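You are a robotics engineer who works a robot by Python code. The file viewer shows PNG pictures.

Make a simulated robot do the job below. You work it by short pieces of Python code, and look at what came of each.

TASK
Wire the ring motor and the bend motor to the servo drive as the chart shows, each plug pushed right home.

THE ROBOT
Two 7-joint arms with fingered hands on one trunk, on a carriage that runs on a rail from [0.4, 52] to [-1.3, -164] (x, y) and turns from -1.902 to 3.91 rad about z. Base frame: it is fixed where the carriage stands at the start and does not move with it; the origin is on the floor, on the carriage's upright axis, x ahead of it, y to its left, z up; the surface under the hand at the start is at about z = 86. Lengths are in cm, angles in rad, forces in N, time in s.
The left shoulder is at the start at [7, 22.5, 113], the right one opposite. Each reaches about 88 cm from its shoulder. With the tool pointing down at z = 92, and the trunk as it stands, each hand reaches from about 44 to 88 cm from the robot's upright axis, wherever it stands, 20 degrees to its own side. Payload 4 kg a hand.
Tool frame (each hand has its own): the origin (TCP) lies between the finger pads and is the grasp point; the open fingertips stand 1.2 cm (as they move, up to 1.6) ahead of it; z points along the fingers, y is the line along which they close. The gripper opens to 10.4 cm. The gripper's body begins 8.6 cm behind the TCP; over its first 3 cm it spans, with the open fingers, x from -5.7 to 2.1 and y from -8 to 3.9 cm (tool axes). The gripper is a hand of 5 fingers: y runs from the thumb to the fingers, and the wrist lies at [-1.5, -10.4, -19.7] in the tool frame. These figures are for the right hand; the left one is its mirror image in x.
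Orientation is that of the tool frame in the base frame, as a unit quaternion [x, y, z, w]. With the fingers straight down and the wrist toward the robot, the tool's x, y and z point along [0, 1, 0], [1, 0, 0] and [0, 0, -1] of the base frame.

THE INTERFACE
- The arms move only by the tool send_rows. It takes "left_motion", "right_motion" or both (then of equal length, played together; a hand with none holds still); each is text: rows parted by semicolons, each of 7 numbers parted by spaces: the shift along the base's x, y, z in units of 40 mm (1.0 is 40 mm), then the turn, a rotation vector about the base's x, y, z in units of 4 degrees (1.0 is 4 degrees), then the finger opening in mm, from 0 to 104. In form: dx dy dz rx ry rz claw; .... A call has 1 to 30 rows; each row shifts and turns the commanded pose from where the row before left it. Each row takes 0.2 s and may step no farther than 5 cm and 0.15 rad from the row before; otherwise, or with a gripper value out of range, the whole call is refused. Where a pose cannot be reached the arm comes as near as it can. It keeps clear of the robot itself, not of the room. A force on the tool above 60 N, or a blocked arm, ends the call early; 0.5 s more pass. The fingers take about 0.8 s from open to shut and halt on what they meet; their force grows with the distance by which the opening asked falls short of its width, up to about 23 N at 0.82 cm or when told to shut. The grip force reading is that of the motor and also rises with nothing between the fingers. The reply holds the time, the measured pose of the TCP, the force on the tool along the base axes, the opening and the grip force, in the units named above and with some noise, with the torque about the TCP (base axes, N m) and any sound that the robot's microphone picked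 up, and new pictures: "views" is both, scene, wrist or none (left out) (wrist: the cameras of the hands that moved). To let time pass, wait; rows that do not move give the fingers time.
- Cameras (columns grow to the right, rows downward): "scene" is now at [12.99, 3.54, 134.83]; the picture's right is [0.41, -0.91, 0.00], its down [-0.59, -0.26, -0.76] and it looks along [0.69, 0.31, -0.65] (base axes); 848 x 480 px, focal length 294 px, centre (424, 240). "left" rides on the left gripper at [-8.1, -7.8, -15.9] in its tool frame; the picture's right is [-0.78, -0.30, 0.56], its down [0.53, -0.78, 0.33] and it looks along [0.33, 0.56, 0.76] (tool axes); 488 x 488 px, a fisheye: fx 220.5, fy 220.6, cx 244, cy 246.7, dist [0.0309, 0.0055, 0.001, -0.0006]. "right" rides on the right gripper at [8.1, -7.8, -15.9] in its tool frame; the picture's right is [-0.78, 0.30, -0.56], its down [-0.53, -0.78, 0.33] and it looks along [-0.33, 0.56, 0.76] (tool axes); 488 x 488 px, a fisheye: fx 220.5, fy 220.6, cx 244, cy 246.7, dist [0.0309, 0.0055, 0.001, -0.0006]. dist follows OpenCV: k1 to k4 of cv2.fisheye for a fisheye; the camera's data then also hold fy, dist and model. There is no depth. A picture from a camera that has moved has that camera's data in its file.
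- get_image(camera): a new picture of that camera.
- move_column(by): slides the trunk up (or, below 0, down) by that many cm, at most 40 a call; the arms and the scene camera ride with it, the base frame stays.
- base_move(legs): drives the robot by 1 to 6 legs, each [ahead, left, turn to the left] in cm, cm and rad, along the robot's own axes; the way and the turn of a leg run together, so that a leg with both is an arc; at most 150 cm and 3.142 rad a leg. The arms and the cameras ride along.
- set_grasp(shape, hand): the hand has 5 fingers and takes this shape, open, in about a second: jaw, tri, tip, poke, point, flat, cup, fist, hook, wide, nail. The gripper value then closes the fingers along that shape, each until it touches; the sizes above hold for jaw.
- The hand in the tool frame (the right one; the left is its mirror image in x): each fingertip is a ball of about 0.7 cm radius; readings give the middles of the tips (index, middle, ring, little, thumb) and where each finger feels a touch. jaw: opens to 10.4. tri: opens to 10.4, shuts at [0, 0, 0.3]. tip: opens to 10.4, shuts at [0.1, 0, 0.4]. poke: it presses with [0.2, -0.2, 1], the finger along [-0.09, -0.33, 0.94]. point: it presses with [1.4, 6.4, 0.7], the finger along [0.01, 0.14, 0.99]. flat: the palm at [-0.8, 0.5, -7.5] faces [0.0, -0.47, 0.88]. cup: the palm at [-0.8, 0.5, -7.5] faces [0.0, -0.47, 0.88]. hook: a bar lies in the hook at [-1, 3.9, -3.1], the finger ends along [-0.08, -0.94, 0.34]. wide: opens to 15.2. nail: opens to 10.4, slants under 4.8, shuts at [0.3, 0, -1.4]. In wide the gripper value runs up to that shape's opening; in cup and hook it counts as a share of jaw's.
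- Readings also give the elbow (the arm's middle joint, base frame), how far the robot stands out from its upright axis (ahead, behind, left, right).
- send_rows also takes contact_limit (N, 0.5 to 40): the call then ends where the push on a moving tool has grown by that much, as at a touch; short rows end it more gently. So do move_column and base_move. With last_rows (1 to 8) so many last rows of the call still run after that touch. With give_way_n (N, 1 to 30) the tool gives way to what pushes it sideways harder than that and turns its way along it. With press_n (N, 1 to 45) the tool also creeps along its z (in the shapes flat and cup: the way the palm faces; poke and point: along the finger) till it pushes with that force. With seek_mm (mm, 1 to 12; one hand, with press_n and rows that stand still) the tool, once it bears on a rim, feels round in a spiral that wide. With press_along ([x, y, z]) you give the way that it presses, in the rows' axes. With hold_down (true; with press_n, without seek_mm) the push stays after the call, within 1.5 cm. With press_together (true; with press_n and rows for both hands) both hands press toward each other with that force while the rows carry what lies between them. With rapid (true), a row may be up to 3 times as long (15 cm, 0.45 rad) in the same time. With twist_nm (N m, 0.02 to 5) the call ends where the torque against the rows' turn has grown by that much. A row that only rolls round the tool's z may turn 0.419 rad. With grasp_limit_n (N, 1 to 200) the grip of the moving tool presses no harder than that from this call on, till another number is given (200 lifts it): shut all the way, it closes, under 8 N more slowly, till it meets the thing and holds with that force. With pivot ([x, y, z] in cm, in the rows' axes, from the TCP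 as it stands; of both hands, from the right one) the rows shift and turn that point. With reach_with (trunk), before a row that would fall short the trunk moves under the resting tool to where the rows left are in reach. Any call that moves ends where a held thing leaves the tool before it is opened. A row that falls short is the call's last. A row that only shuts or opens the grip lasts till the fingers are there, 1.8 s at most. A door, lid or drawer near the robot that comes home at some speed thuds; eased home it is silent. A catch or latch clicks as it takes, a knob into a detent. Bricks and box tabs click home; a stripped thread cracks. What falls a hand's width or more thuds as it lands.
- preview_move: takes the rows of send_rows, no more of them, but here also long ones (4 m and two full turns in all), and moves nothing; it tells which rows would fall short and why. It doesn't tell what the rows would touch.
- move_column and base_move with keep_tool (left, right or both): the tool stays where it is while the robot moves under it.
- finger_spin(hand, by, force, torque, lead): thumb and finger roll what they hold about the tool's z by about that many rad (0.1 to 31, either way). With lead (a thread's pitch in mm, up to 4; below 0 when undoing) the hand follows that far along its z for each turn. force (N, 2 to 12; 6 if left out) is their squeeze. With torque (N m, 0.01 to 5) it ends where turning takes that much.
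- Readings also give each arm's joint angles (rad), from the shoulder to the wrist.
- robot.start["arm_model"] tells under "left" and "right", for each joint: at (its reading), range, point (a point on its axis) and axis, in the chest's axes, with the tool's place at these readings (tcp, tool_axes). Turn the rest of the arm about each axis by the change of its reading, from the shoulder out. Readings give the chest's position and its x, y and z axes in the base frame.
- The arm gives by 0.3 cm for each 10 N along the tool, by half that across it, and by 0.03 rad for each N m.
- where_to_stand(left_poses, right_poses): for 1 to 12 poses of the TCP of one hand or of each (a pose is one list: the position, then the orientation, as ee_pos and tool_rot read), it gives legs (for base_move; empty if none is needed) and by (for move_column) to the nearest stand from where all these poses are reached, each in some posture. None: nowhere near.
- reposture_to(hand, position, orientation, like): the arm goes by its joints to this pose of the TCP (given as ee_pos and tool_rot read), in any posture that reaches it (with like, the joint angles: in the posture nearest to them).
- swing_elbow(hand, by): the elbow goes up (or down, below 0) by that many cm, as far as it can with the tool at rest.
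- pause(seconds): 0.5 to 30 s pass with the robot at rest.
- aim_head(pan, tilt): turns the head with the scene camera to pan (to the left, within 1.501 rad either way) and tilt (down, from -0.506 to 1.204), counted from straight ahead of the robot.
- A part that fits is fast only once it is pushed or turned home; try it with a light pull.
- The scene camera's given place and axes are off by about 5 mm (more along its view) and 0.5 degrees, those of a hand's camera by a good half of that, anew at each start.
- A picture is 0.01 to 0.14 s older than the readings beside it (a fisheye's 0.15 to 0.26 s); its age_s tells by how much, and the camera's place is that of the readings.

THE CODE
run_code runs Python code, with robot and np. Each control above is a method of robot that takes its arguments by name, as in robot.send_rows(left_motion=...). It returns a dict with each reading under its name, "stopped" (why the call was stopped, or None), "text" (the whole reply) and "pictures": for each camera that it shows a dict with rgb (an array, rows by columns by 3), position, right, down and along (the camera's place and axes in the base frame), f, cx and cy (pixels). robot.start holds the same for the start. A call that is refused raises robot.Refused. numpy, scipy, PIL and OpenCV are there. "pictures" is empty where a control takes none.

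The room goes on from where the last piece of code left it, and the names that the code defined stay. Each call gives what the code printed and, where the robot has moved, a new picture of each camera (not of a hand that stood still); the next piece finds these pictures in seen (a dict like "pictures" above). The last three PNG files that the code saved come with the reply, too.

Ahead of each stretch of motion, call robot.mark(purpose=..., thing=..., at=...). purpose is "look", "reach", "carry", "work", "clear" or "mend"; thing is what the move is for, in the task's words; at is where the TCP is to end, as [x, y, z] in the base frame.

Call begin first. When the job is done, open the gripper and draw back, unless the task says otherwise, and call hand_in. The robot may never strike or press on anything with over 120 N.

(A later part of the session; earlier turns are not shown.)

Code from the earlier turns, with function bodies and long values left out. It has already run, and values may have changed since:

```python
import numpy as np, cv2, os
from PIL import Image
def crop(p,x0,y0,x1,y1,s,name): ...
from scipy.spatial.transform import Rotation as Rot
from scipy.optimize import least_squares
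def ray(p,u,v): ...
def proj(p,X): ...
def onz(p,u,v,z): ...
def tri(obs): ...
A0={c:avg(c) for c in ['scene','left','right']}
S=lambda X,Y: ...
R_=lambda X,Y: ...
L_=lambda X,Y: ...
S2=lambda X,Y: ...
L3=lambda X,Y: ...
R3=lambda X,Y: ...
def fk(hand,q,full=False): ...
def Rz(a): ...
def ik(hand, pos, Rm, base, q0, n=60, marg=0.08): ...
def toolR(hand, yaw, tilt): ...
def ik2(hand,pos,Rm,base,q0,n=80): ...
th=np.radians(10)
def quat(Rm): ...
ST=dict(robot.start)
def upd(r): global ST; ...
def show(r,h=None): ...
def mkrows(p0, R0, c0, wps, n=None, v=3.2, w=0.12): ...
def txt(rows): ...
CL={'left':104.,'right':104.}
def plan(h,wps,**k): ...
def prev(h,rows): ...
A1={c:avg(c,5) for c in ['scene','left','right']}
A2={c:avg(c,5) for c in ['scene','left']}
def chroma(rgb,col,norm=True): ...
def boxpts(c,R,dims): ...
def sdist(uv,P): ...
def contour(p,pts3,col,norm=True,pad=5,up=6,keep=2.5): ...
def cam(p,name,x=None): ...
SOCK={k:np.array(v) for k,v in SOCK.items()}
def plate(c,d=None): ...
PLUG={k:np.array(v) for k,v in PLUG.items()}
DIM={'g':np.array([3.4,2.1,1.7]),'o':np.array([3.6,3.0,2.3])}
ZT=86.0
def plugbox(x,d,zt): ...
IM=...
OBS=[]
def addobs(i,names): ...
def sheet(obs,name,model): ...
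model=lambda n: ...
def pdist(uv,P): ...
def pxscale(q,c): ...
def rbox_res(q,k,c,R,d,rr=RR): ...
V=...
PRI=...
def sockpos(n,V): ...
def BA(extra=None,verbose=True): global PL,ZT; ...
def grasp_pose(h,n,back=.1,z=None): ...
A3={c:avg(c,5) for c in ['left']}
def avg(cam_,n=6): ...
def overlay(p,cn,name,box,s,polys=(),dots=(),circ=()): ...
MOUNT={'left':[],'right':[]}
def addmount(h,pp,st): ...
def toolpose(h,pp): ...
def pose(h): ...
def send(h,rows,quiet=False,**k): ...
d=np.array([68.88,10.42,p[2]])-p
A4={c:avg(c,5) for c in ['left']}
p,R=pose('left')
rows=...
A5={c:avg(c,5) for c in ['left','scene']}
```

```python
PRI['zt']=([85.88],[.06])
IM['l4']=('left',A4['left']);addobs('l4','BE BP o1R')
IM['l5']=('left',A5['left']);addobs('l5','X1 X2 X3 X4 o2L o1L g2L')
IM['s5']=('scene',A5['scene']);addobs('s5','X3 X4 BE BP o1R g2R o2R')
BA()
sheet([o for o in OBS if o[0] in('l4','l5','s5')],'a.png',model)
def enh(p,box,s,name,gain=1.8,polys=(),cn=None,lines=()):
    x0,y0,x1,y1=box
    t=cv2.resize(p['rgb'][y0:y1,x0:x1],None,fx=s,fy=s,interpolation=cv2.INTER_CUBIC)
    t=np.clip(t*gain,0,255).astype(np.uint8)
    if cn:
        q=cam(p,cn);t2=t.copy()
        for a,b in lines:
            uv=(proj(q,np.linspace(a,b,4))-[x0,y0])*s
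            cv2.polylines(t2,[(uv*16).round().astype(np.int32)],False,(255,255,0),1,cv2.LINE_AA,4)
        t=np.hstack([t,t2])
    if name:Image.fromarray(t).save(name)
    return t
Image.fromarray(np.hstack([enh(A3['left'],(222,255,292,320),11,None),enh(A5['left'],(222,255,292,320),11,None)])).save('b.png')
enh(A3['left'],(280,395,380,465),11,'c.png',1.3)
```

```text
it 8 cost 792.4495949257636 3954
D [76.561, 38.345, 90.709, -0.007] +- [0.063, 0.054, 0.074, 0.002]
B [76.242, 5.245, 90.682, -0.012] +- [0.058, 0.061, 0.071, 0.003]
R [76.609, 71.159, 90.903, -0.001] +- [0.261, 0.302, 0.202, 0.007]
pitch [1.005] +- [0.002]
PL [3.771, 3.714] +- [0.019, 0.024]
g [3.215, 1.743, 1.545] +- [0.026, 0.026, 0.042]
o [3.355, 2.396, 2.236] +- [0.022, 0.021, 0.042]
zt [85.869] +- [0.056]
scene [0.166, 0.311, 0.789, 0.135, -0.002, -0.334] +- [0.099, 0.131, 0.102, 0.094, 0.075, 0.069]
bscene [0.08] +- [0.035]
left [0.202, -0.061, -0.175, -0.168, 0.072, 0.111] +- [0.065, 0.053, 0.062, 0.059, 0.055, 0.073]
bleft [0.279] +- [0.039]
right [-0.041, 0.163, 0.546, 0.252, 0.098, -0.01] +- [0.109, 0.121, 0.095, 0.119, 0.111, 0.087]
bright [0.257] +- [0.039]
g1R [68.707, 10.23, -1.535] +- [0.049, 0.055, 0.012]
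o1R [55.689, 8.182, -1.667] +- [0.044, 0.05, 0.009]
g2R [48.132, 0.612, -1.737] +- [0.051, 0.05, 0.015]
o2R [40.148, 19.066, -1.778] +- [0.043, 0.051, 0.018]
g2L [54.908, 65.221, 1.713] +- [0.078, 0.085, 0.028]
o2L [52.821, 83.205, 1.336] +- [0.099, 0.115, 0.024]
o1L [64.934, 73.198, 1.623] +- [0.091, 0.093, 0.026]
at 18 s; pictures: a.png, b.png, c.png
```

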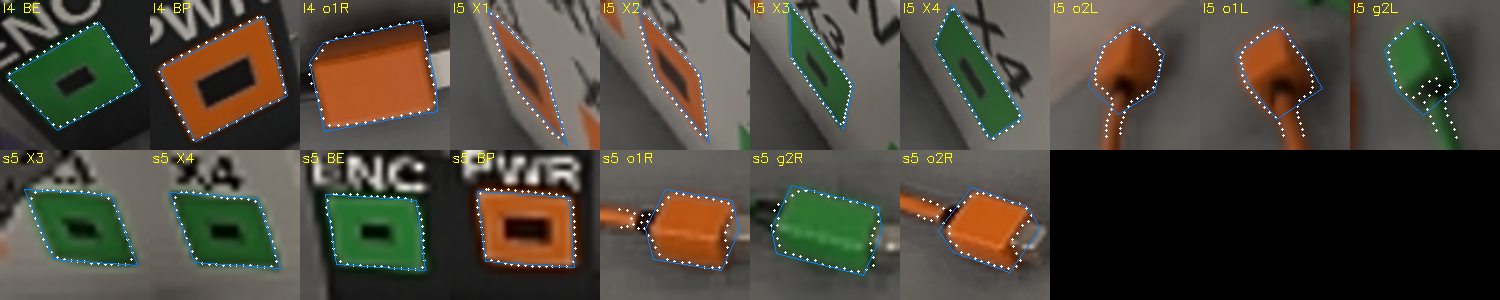

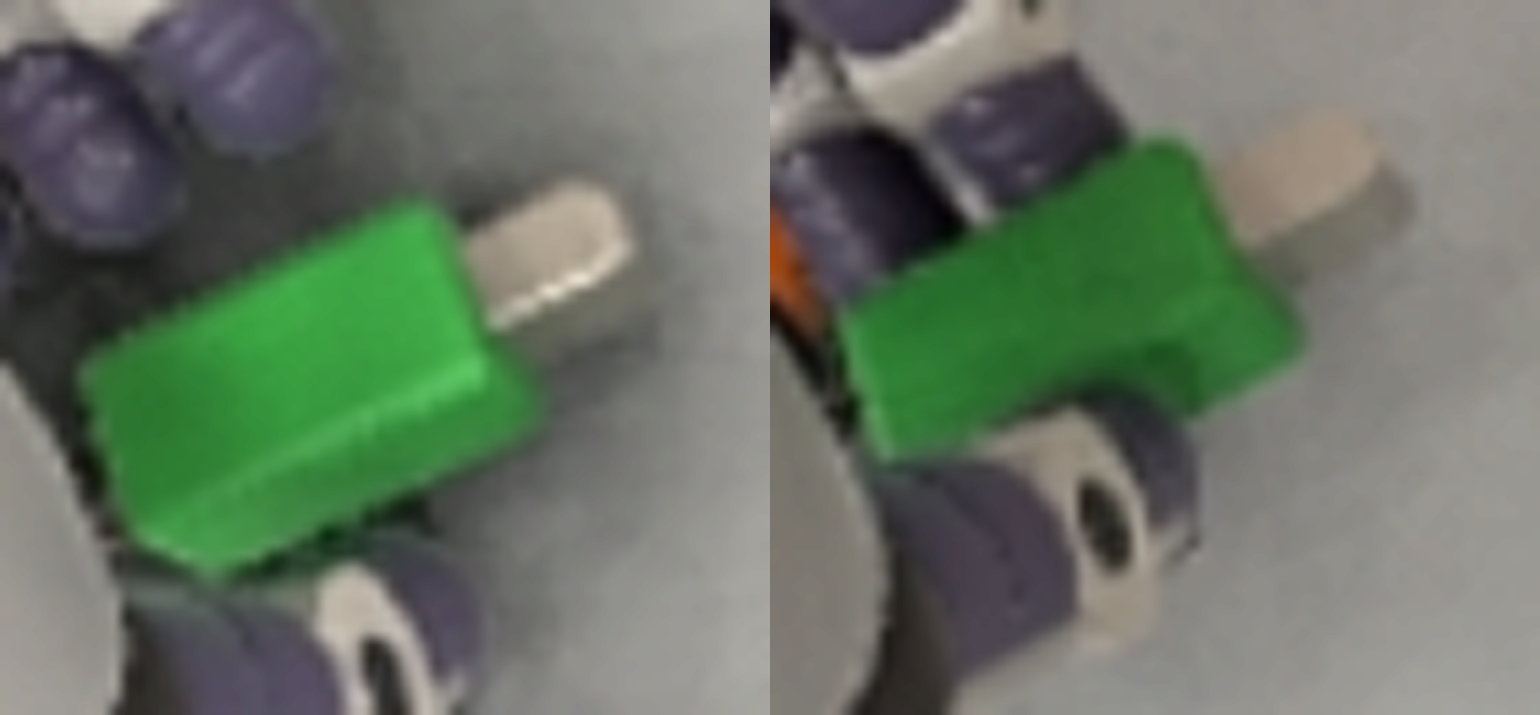

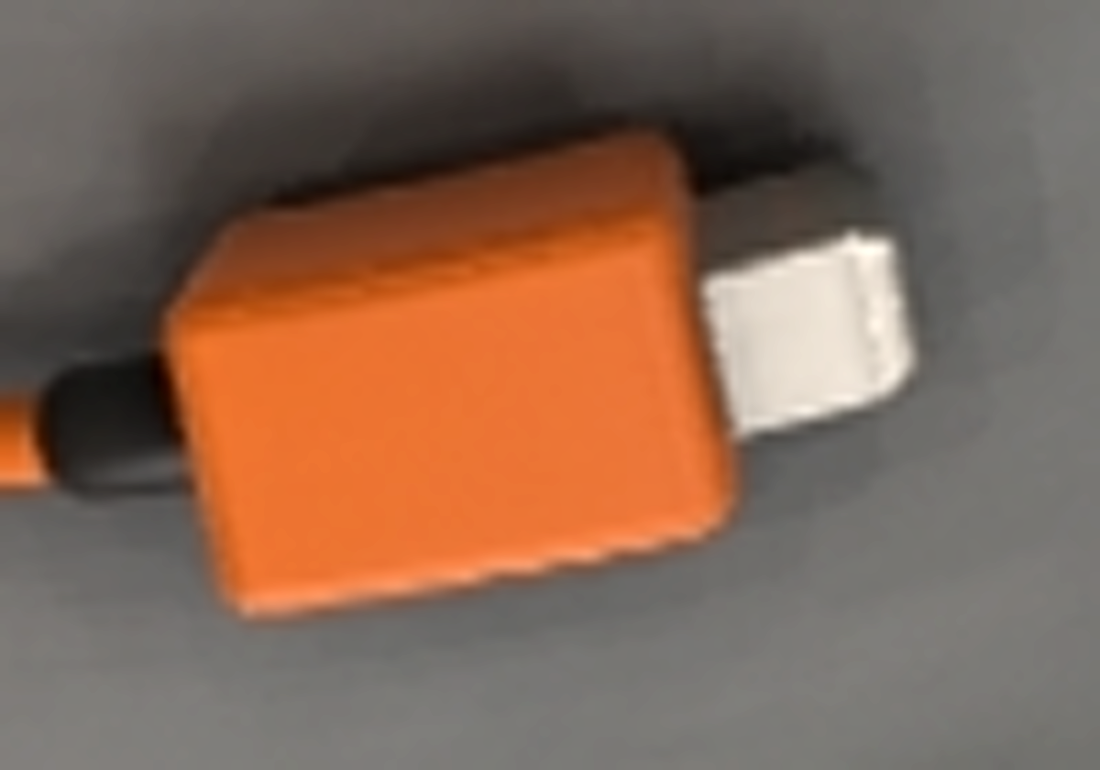

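```python
def edges(c,R,d):
    P=boxpts(c,R,np.array(d));return [(P[i],P[j]) for i in range(8) for j in range(i+1,8) if bin(i^j).count('1')==1]
def plugedges(c,R,d,nd):
    return edges(c,R,d)+edges(c+R[:,0]*(d[0]+nd[0])/2,R,nd)
def tablepose(n):
    x=PLUG[n];return np.array([x[0],x[1],ZT+DIM[n[0]][2]/2]),Rz(x[2])
def rectify(p,cn,c,R,half=2.4,res=.012):
    q=cam(p,cn);a=np.arange(-half,half,res)
    Y,Z=np.meshgrid(-a,-a);X=c+Y.reshape(-1,1)*R[:,1]+Z.reshape(-1,1)*R[:,2]
    uv=proj(q,X).reshape(len(a),len(a),2)-.5
    t=cv2.remap(p['rgb'],uv[...,0].astype(np.float32),uv[...,1].astype(np.float32),cv2.INTER_CUBIC)
    t=np.clip(t*1.5,0,255).astype(np.uint8)
    for g in np.arange(-2,2.1,.5):
        j=int((g+half)/res);t[j,::6]=255;t[::6,j]=255
    return t
Image.fromarray(np.hstack([rectify(A3['left'],'left',*sockpos('BE',V)),rectify(A3['left'],'left',*sockpos('BP',V)),rectify(A5['left'],'left',*sockpos('X3',V)),rectify(A5['left'],'left',*sockpos('X2',V))])).save('a.png')
def tile(i,n,nd,hw,s,gain=1.5):
    cn,p=IM[i];c,R=tablepose(n);uv=proj(cam(p,cn),c+R[:,0]*.8).astype(int)
    return enh(p,(uv[0]-hw,uv[1]-hw,uv[0]+hw,uv[1]+hw),s,None,gain,cn=cn,lines=plugedges(c,R,DIM[n[0]],nd))
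no=[1.3,1.1,1.7];ng=[1.3,.75,1.1]
Image.fromarray(np.vstack([np.hstack([tile('l3','o1R',no,48,4),tile('l2','o1R',no,32,6)]),np.hstack([tile('s0','o2R',no,24,8),tile('s5','o2R',no,24,8)]),np.hstack([tile('r0','o2R',no,16,12),tile('l0','o2R',no,16,12)])])).save('b.png')
Image.fromarray(np.vstack([np.hstack([tile('l3','g1R',ng,32,6),tile('l2','g1R',ng,32,6)]),np.hstack([tile('s0','g2R',ng,24,8),tile('s5','g2R',ng,16,12)]),np.hstack([tile('r0','g2R',ng,16,12),tile('l0','g2R',ng,16,12)])])).save('c.png')
```

```text
at 18 s; pictures: a.png, b.png, c.png
```

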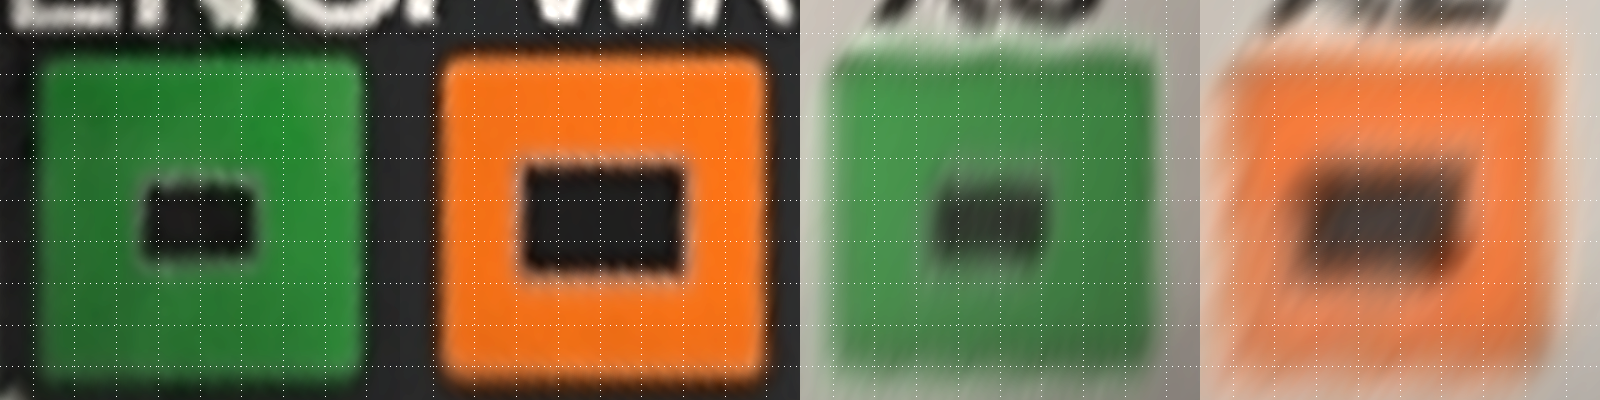

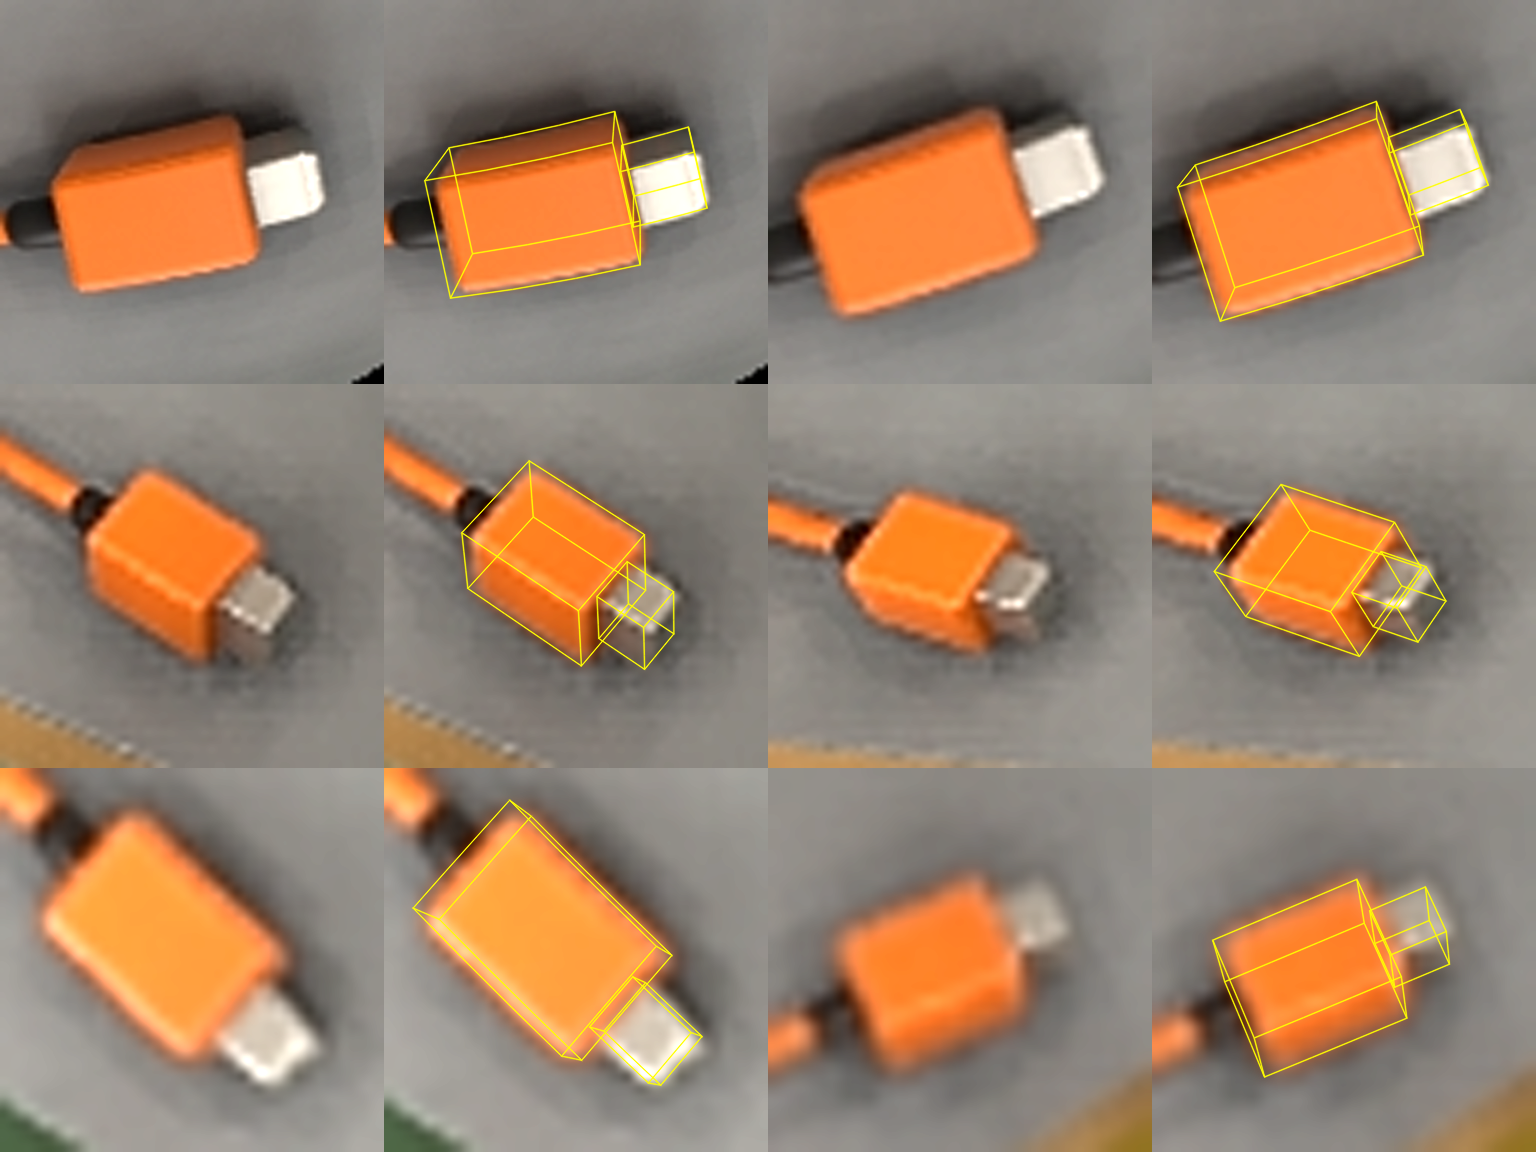

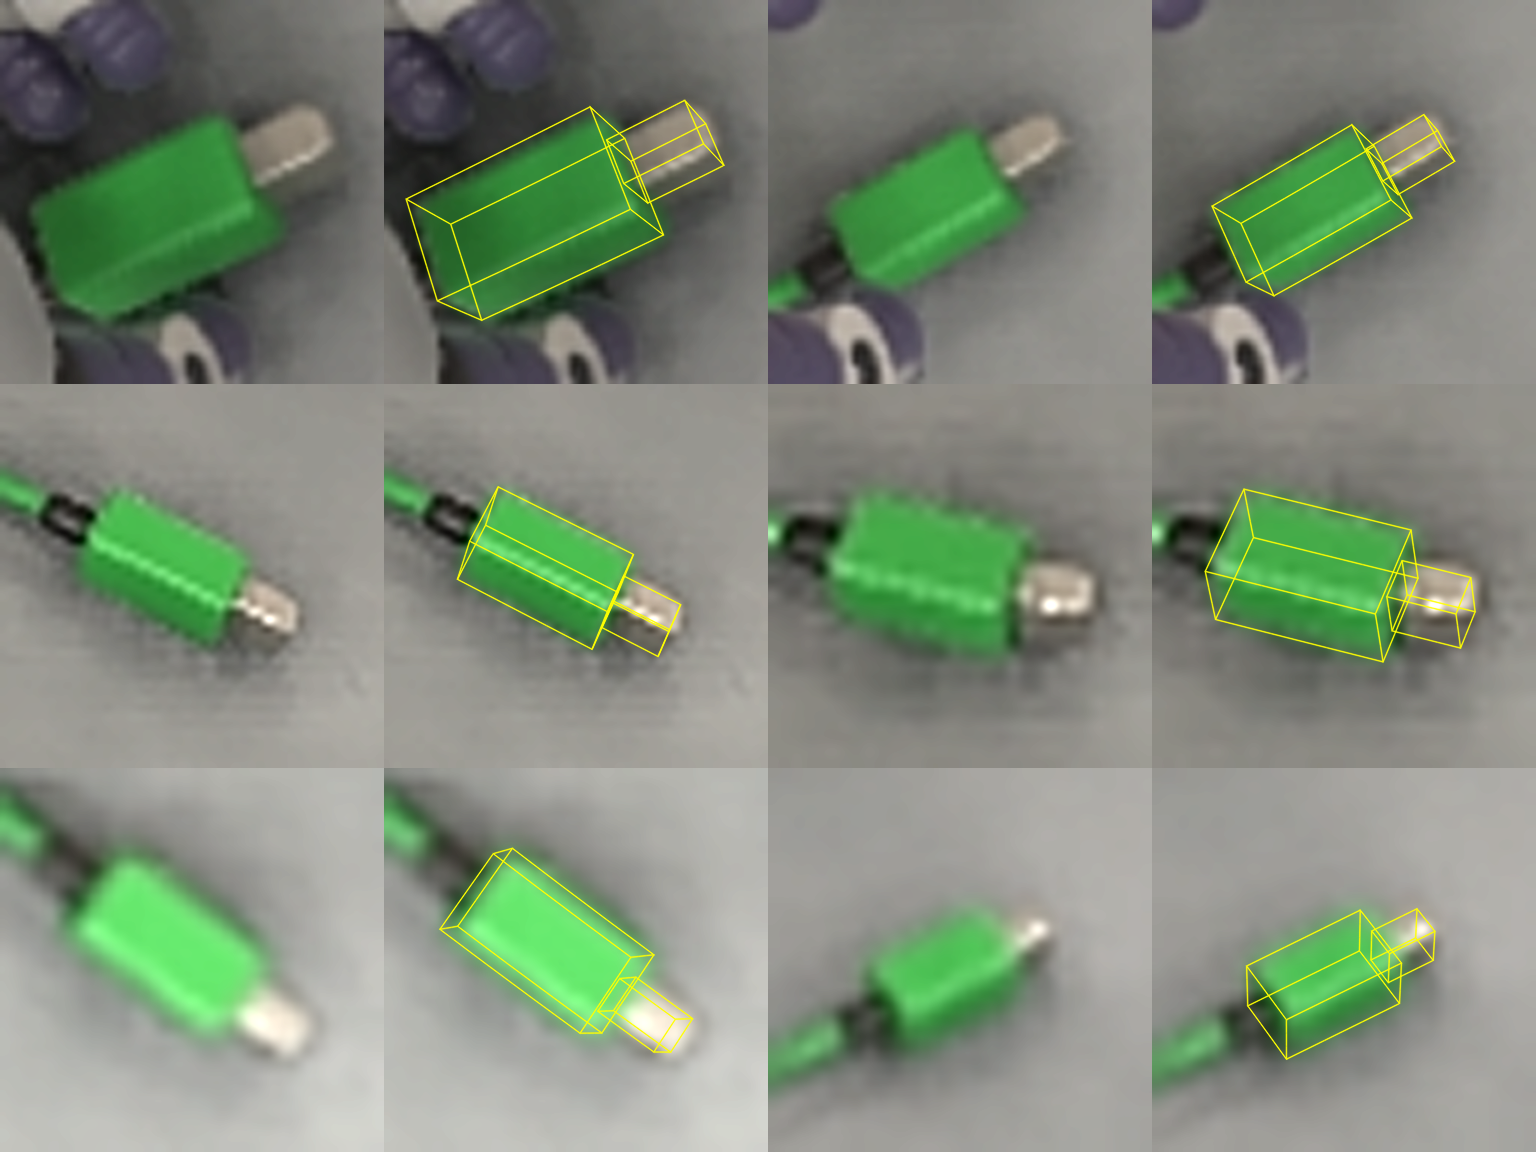

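```python
def hole(p,cn,n,hw,s,gam=.5):
    uv=proj(cam(p,cn),SOCK[n]).astype(int);t=p['rgb'][uv[1]-hw:uv[1]+hw,uv[0]-hw:uv[0]+hw]
    t=(255*np.clip(t/180,0,1)**gam).astype(np.uint8)
    return cv2.resize(t,None,fx=s,fy=s,interpolation=cv2.INTER_CUBIC)
A5b=avg('left',30)
Image.fromarray(np.vstack([np.hstack([hole(A3['left'],'left','BP',16,16),hole(A3['left'],'left','BE',16,16),hole(A2['left'],'left','BP',16,16)]),np.hstack([hole(A5b,'left',n,16,16) for n in['X2','X3','X4']])])).save('a.png')
uv=proj(cam(A3['left'],'left'),SOCK['BP']).astype(int);print(A3['left']['rgb'][uv[1]-9:uv[1]+10,uv[0]-13:uv[0]+14,2])
uv=proj(cam(A5b,'left'),SOCK['X2']).astype(int);print(A5b['rgb'][uv[1]-11:uv[1]+12,uv[0]-8:uv[0]+9,2])
enh(A5b,(140,100,240,200),10,'b.png',1.5)
```

```text
[[33 30 25 20 18 16 16 15 16 16 16 16 16 16 16 16 17 20 24 30 40 42 40 33 24 18 16]
 [24 21 18 16 15 16 16 16 16 16 16 16 15 16 17 19 24 31 41 48 58 47 42 43 31 20 16]
 [18 17 15 16 16 16 16 16 16 16 16 16 17 19 23 31 41 52 60 46 24 18 28 49 40 24 16]
 [16 16 17 15 16 15 16 16 16 17 17 19 23 31 40 53 53 44 32 21 13 10 16 47 45 28 18]
 [16 16 16 16 16 16 16 15 17 19 23 30 41 50 53 50 34 20 17 17 18 15 13 38 46 31 20]
 [16 16 16 16 16 16 17 19 23 31 40 48 61 52 27 20 17 15 18 20 21 18 14 34 46 38 23]
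 [17 16 16 16 18 20 24 33 40 51 60 48 23 21 15 15 17 18 21 20 21 19 15 30 49 47 28]
 [16 16 17 19 23 32 40 54 57 42 27 21 13 16 17 19 20 20 20 21 21 20 17 23 44 55 33]
 [16 18 22 29 41 50 51 46 34 20 16 16 18 19 20 20 20 20 20 21 21 20 18 16 32 56 38]
 [18 22 32 44 56 51 30 21 19 16 18 19 20 20 20 20 20 20 21 21 20 21 19 15 27 56 44]
 [19 28 40 47 22 21 16 16 18 19 20 21 20 20 20 20 20 20 20 21 20 19 17 12 18 43 48]
 [19 26 41 53 16 11 16 19 20 20 20 20 20 21 20 20 20 20 21 19 17 13 12 17 24 43 45]
 [18 25 41 61 32 17 18 20 20 20 20 20 20 20 21 20 20 19 18 13 14 15 28 53 57 43 33]
 [17 22 37 57 50 25 17 19 20 20 20 21 21 20 19 18 17 14 16 15 36 54 55 47 40 29 22]
 [16 18 28 44 56 31 16 18 20 21 20 20 20 19 17 15 16 15 42 55 51 45 38 29 23 18 16]
 [16 16 22 36 54 35 18 17 20 20 20 19 17 15 13 20 45 48 49 46 36 28 23 18 16 16 15]
 [15 15 19 30 48 42 25 15 18 19 17 13 12 20 34 45 55 46 36 28 22 18 17 15 15 15 15]
 [15 15 16 23 36 45 32 12 14 13 14 17 30 49 55 45 39 30 22 19 17 16 15 15 15 15 16]
 [15 15 16 19 32 51 41 13  9 14 39 51 50 44 39 29 23 19 17 14 15 15 16 15 15 17 20]]
[[ 43  45  44  44  49  70  99  82  44  86 137 138 134 134 134 134 134]
 [ 45  46  49  46  44  50  74 105  88  49  92 137 137 134 134 134 134]
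 [ 51  43  50  53  47  44  50  77 106  90  57 110 137 134 134 134 133]
 [ 57  40  43  58  54  46  44  53  80 111  90  75 135 136 134 134 134]
 [ 61  48  34  46  62  53  45  45  55  85 118  92 131 135 134 134 134]
 [ 61  56  37  30  52  60  51  44  46  56  91 117 131 133 134 134 134]
 [ 62  60  47  26  36  54  59  49  44  45  58  92 119 129 133 134 134]
 [ 66  62  53  29  32  39  53  57  48  44  46  61  94 120 130 133 134]
 [ 73  62  58  33  35  34  38  54  55  48  44  47  63  97 123 131 133]
 [ 84  63  61  41  36  39  33  41  56  55  47  44  48  67 100 125 132]
 [ 92  63  63  56  34  40  38  33  45  59  55  47  45  51  78 113 129]
 [100  66  61  67  43  36  40  38  34  52  63  54  46  46  60  93 123]
 [109  81  61  62  59  41  37  41  38  37  53  62  50  45  52  77 113]
 [116 104  71  58  63  56  41  37  41  38  44  57  56  47  48  66 101]
 [119 114  91  65  59  64  57  43  39  40  37  45  59  48  46  60  93]
 [117 116 109  80  60  58  63  56  44  39  36  39  61  50  44  55  87]
 [116 117 116 106  79  60  61  65  54  39  33  36  61  53  44  51  81]
 [115 115 116 115 102  77  60  61  63  49  30  32  60  55  46  49  76]
 [113 114 116 117 114  99  74  59  62  61  36  25  56  58  47  48  71]
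 [113 111 113 116 117 111  94  68  58  61  54  23  42  57  48  48  67]
 [110 110 110 114 116 115 106  86  61  56  61  42  34  52  48  47  64]
 [ 93 105 109 112 114 114 112 103  77  56  56  56  46  51  49  47  60]
 [ 73  93 107 110 110 111 111 110 101  67  54  53  49  45  45  46  57]]
at 18 s; pictures: a.png, b.png
```

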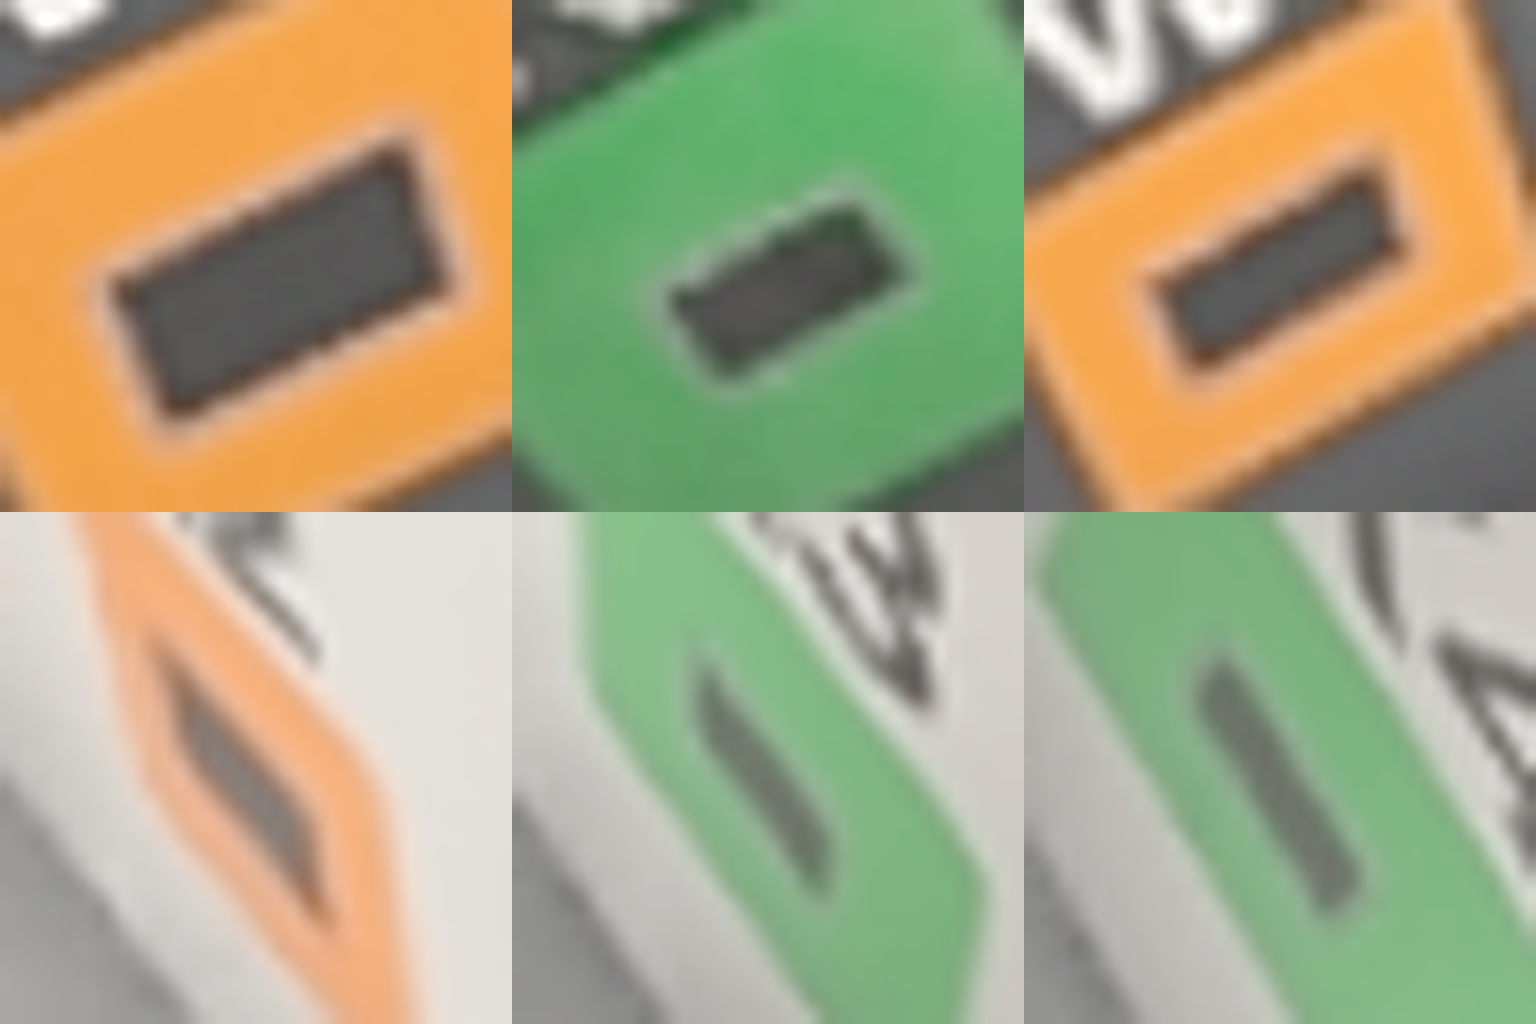

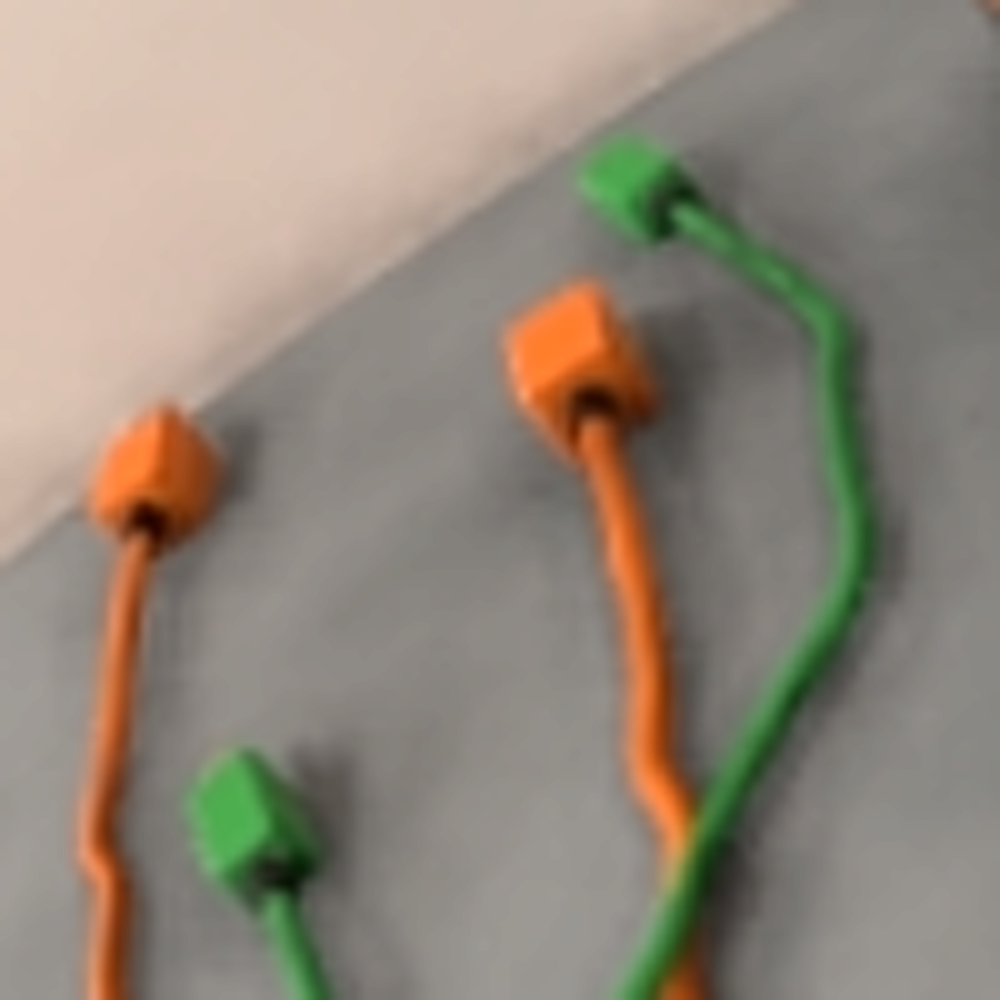

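```python
ND={'g':[1.3,.72,1.1],'o':[1.3,1.1,1.7]}
def mountcam(h,p):
    # the calibrated hand camera expressed in the tool frame
    tp,tR=toolpose(h,p);q=cam(p,h)
    q['position']=tR.T@(q['position']-tp)
    for k in['right','down','along']:q[k]=tR.T@q[k]
    return q
def fit_held(h,p,st,col,zc,name='a.png',tilt=None,sz=.12):
    tilt=th if tilt is None else tilt
    q=mountcam(h,p);d=DIM[col];R0=toolR(h,0,tilt).T      # plug axes in the tool frame, nominal
    tips=np.array(st[h+'_fingertips']);yc=((tips[0,1]+tips[1,1])/2+tips[4,1])/2
    c0=R0@np.array([.1,0,-zc])+[0,yc,0]
    k=contour(q,boxpts(c0,R0,d),col,pad=5)
    cc=chroma(p['rgb'],col);uv=proj(q,boxpts(c0,R0,d));x0,y0=np.floor(uv.min(0)-6).astype(int);x1,y1=np.ceil(uv.max(0)+6).astype(int)
    c=cc[y0:y1,x0:x1];hi=np.percentile(c,90);cu=cv2.resize(c,None,fx=6,fy=6,interpolation=cv2.INTER_CUBIC)
    cs,_=cv2.findContours((cu>hi*.5).astype(np.uint8),cv2.RETR_EXTERNAL,cv2.CHAIN_APPROX_NONE)
    k=(max(cs,key=cv2.contourArea)[::6,0,:]+.5)/6+[x0,y0]
    thb=np.array([tips[4]+t*np.array([0,-.45,-.9]) for t in np.linspace(0,7,30)]);tu=proj(q,thb)
    rad=np.array([pxscale(q,t) for t in thb])*np.linspace(.95,1.9,30)
    k=k[(np.linalg.norm(k[:,None]-tu[None],axis=2)>rad[None]).all(1)]
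    def un(x): return c0+R0@x[:3],R0@Rot.from_rotvec(np.radians(x[3:6])).as_matrix()
    def f(x):
        c,R=un(x);r=(rbox_res(q,k,c,R,d)-V['b'+h][0]-x[6])/.35
        return np.r_[np.sign(r)*np.sqrt(np.log1p(r*r))*.7,x/np.array([.3,.1,sz,6,3,4,.2])]
    best=min((least_squares(f,np.array([0,0,0,a,0,b,0.]),diff_step=None,x_scale=[.1,.1,.1,3,3,3,.2]) for a in(-6,0,6) for b in(-3,3)),key=lambda s:s.cost)
    x=best.x;sd=np.sqrt(np.diag(np.linalg.inv(best.jac.T@best.jac)));c,R=un(x)
    tip=c+R[:,0]*(d[0]/2+ND[col][0])
    print('offset',x,'+-',sd,'cost',round(best.cost,1),len(k));print('centre (level axes)',R0.T@c,'tip',R0.T@tip,'roll,pitch,yaw',x[3:6])
    uv=proj(q,c+R[:,0]*.5).astype(int);X0,Y0=uv-36;s=11
    t=np.clip(cv2.resize(p['rgb'][Y0:Y0+72,X0:X0+72],None,fx=s,fy=s,interpolation=cv2.INTER_CUBIC)*1.8,0,255).astype(np.uint8);t2=t.copy()
    for a,b in plugedges(c,R,d-.08,ND[col]):
        cv2.polylines(t2,[((proj(q,np.linspace(a,b,3))-[X0,Y0])*s*16).round().astype(np.int32)],False,(255,255,0),1,cv2.LINE_AA,4)
    for a in (k-[X0,Y0])*s:cv2.circle(t2,tuple(int(z) for z in a),2,(255,0,255),-1)
    Image.fromarray(np.hstack([t,t2])).save(name)
    return c,R,tip
st4={'left_fingertips':[[-0.5,1.47,0.4],[1.02,1.47,0.26],[2.69,1.03,0.05],[4.3,1.21,-1.16],[-0.21,-1.16,0.17]]}
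zc=87.34-(ZT+DIM['g'][2]/2);print(zc)
fit_held('left',A4['left'],st4,'g',zc,'a.png')
H=fit_held('left',A5b,ST,'g',zc,'b.png')
print(SOCK['X3'],toolpose('left',A5b)[0],V['nl5'])
```

```text
0.6986249981528658
offset [ 0.17  0.08  0.12 -3.    2.6   5.69  0.23] +- [0.03 0.04 0.09 3.37 2.23 1.34 0.12] cost 14.2 72
centre (level axes) [ 0.27  0.23 -0.58] tip [ 3.16  0.52 -0.72] roll,pitch,yaw [-3.    2.6   5.69]
offset [0.13 0.13 0.09 0.49 1.61 3.56 0.04] +- [0.03 0.05 0.1  2.96 2.23 1.3  0.13] cost 18.8 74
centre (level axes) [ 0.23  0.21 -0.61] tip [ 3.13  0.39 -0.69] roll,pitch,yaw [0.49 1.61 3.56]
[76.54 35.33 90.71] [65.01 35.37 91.3 ] [0.04 0.   0.01 0.02 0.01 0.03]
at 18 s; pictures: a.png, b.png
```

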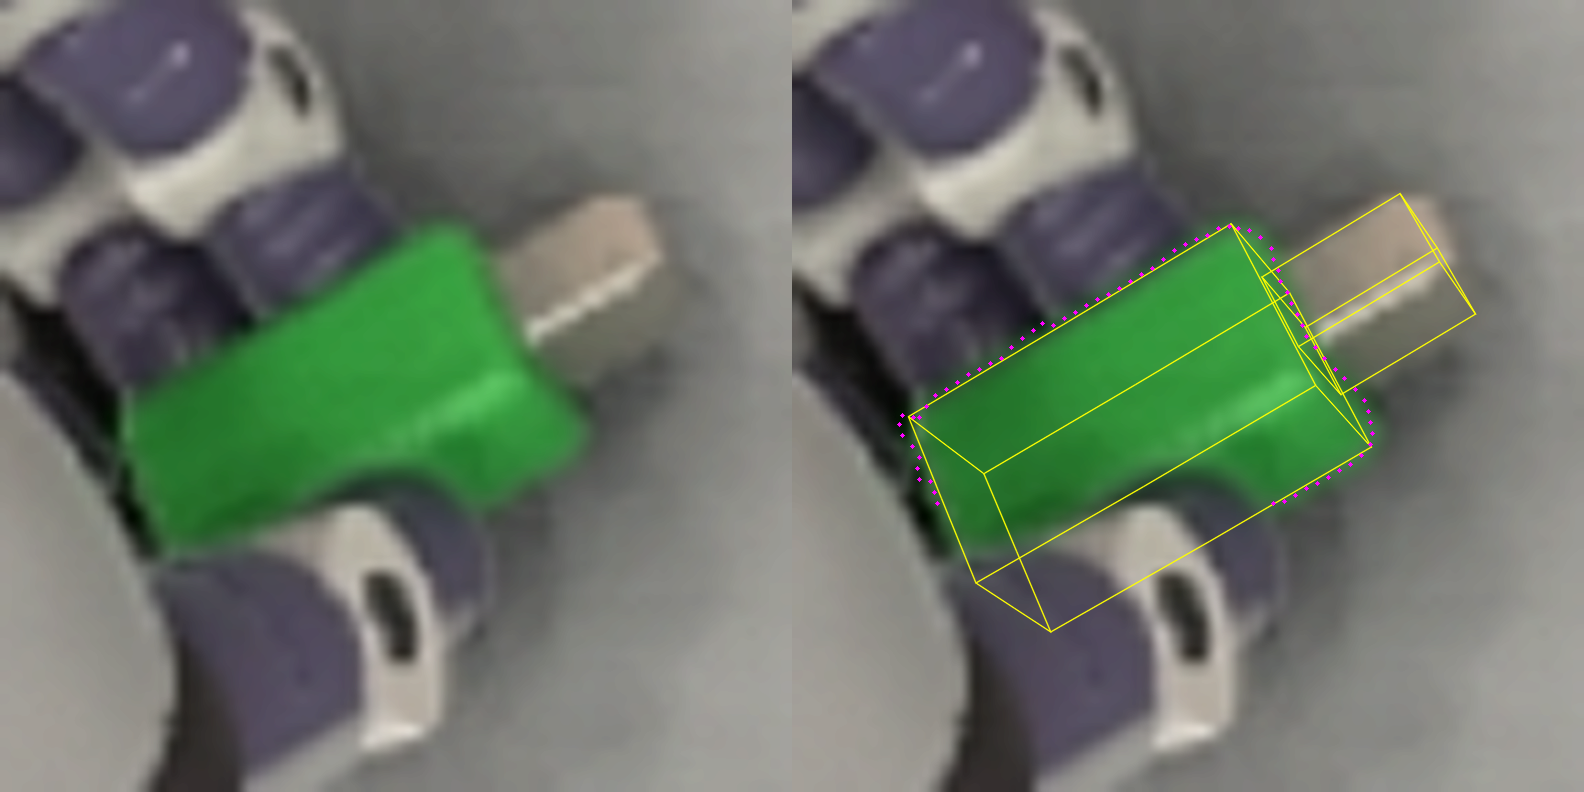

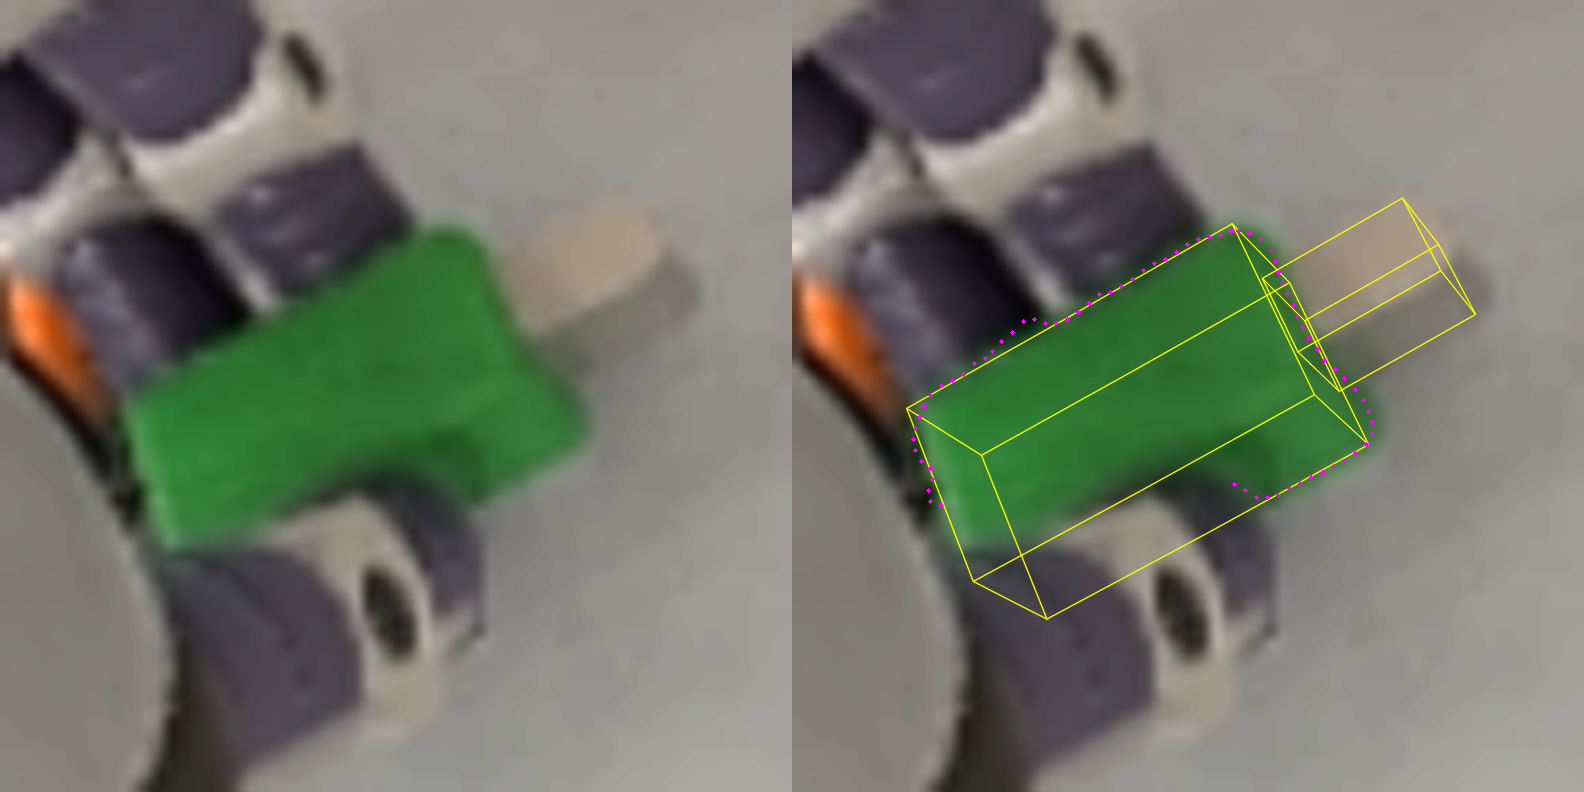

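```python
ND={'g':[1.4,.72,1.1],'o':[1.4,1.1,1.7]}
def ins_pose(n,H,depth):
    c,Rp,tip=H;s,Rs=sockpos(n,V);Rt=Rs@Rp.T
    return s+Rs[:,0]*depth-Rt@tip,Rt
H=(H[0],H[1],H[0]+H[1][:,0]*(DIM['g'][0]/2+1.4))
p1,R1=ins_pose('X3',H,-3);p2,R2=ins_pose('X3',H,-.6);print(p2)
p,R=pose('left');p=(p+np.array(ST['left_ee_pos'])+[65,35.5,91.35])/3
rows=mkrows(p,R,9,[(p1,R1,9),(p2,R2,9)],v=1.6)
r=send('left',rows)
robot.mark(purpose='work',thing='green plug into X3',at=ins_pose('X3',H,1.4)[0].tolist())
r=send('left',[[.2/4,0,0,0,0,0,9]]*8,contact_limit=4)
A6={c:avg(c,5) for c in ['left','scene']}
crop(A6['left'],190,190,350,350,6,'a.png');crop(A6['scene'],220,180,320,280,9,'b.png')
print('tip',pose('left')[0]+pose('left')[1]@H[2]-SOCK['X3'])
```

```text
[72.68 35.17 91.31]
t 20.2 stopped: None | base [-0.13, -11.94, -0.326] chest [-0.13, -11.83, 121.9]
left pos [72.57, 35.16, 91.36] rot [0.032, 0.994, -0.008, 0.105] F [0.6, -0.6, -0.6] T [0.01, 0.02, 0.0] w 1.56 g 18.8
   q [0.749, 1.107, -0.658, 1.199, 0.541, -1.529, 1.843] elb [34.88, 31.63, 110.76] tips [[-0.63, 1.48, 0.41], [1.02, 1.47, 0.26], [2.82, 1.0, 0.15], [4.3, 1.21, -1.16], [-0.11, -1.31, 0.17]]
   extra {'left_touch': [[-0.58, 1.08, 0.38], [1.04, 0.98, 0.34], [2.5, 0.44, 0.07], None, [-0.1, -0.76, 0.16]], "left joints allow a turn about the tool's z of": [1.396, -0.873]}
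   fine [72.56 35.11 91.42]
t 21.9 stopped: stopped in row 6 (left hand): the force on the tool changed by as much as was asked; the commanded pose now lies on the row's line, as far along as the tool got | base [-0.13, -11.94, -0.326] chest [-0.18, -11.83, 121.9]
left pos [73.09, 35.15, 91.38] rot [0.032, 0.994, -0.008, 0.105] F [-1.5, -0.2, -1.5] T [-0.01, 0.0, 0.02] w 1.57 g 18.3
   q [0.771, 1.084, -0.66, 1.162, 0.525, -1.524, 1.826] elb [35.69, 30.96, 110.57] tips [[-0.63, 1.48, 0.41], [1.02, 1.47, 0.26], [2.81, 1.15, 0.11], [4.3, 1.21, -1.16], [0.06, -1.31, 0.19]]
   extra {'left_touch': [[-0.64, 1.06, 0.39], [1.1, 0.97, 0.26], [2.58, 0.64, 0.25], None, [0.06, -0.82, 0.18]], "left joints allow a turn about the tool's z of": [1.396, -0.873], 'stopped in row 6 (left hand)': "the force on the tool changed by as much as was asked; the commanded pose now lies on the row's line, as far along as the tool got"}
   fine [73.19 35.07 91.35]
tip [-0.08 -0.07  0.06]
at 22 s; pictures: scene, left, a.png, b.png
```

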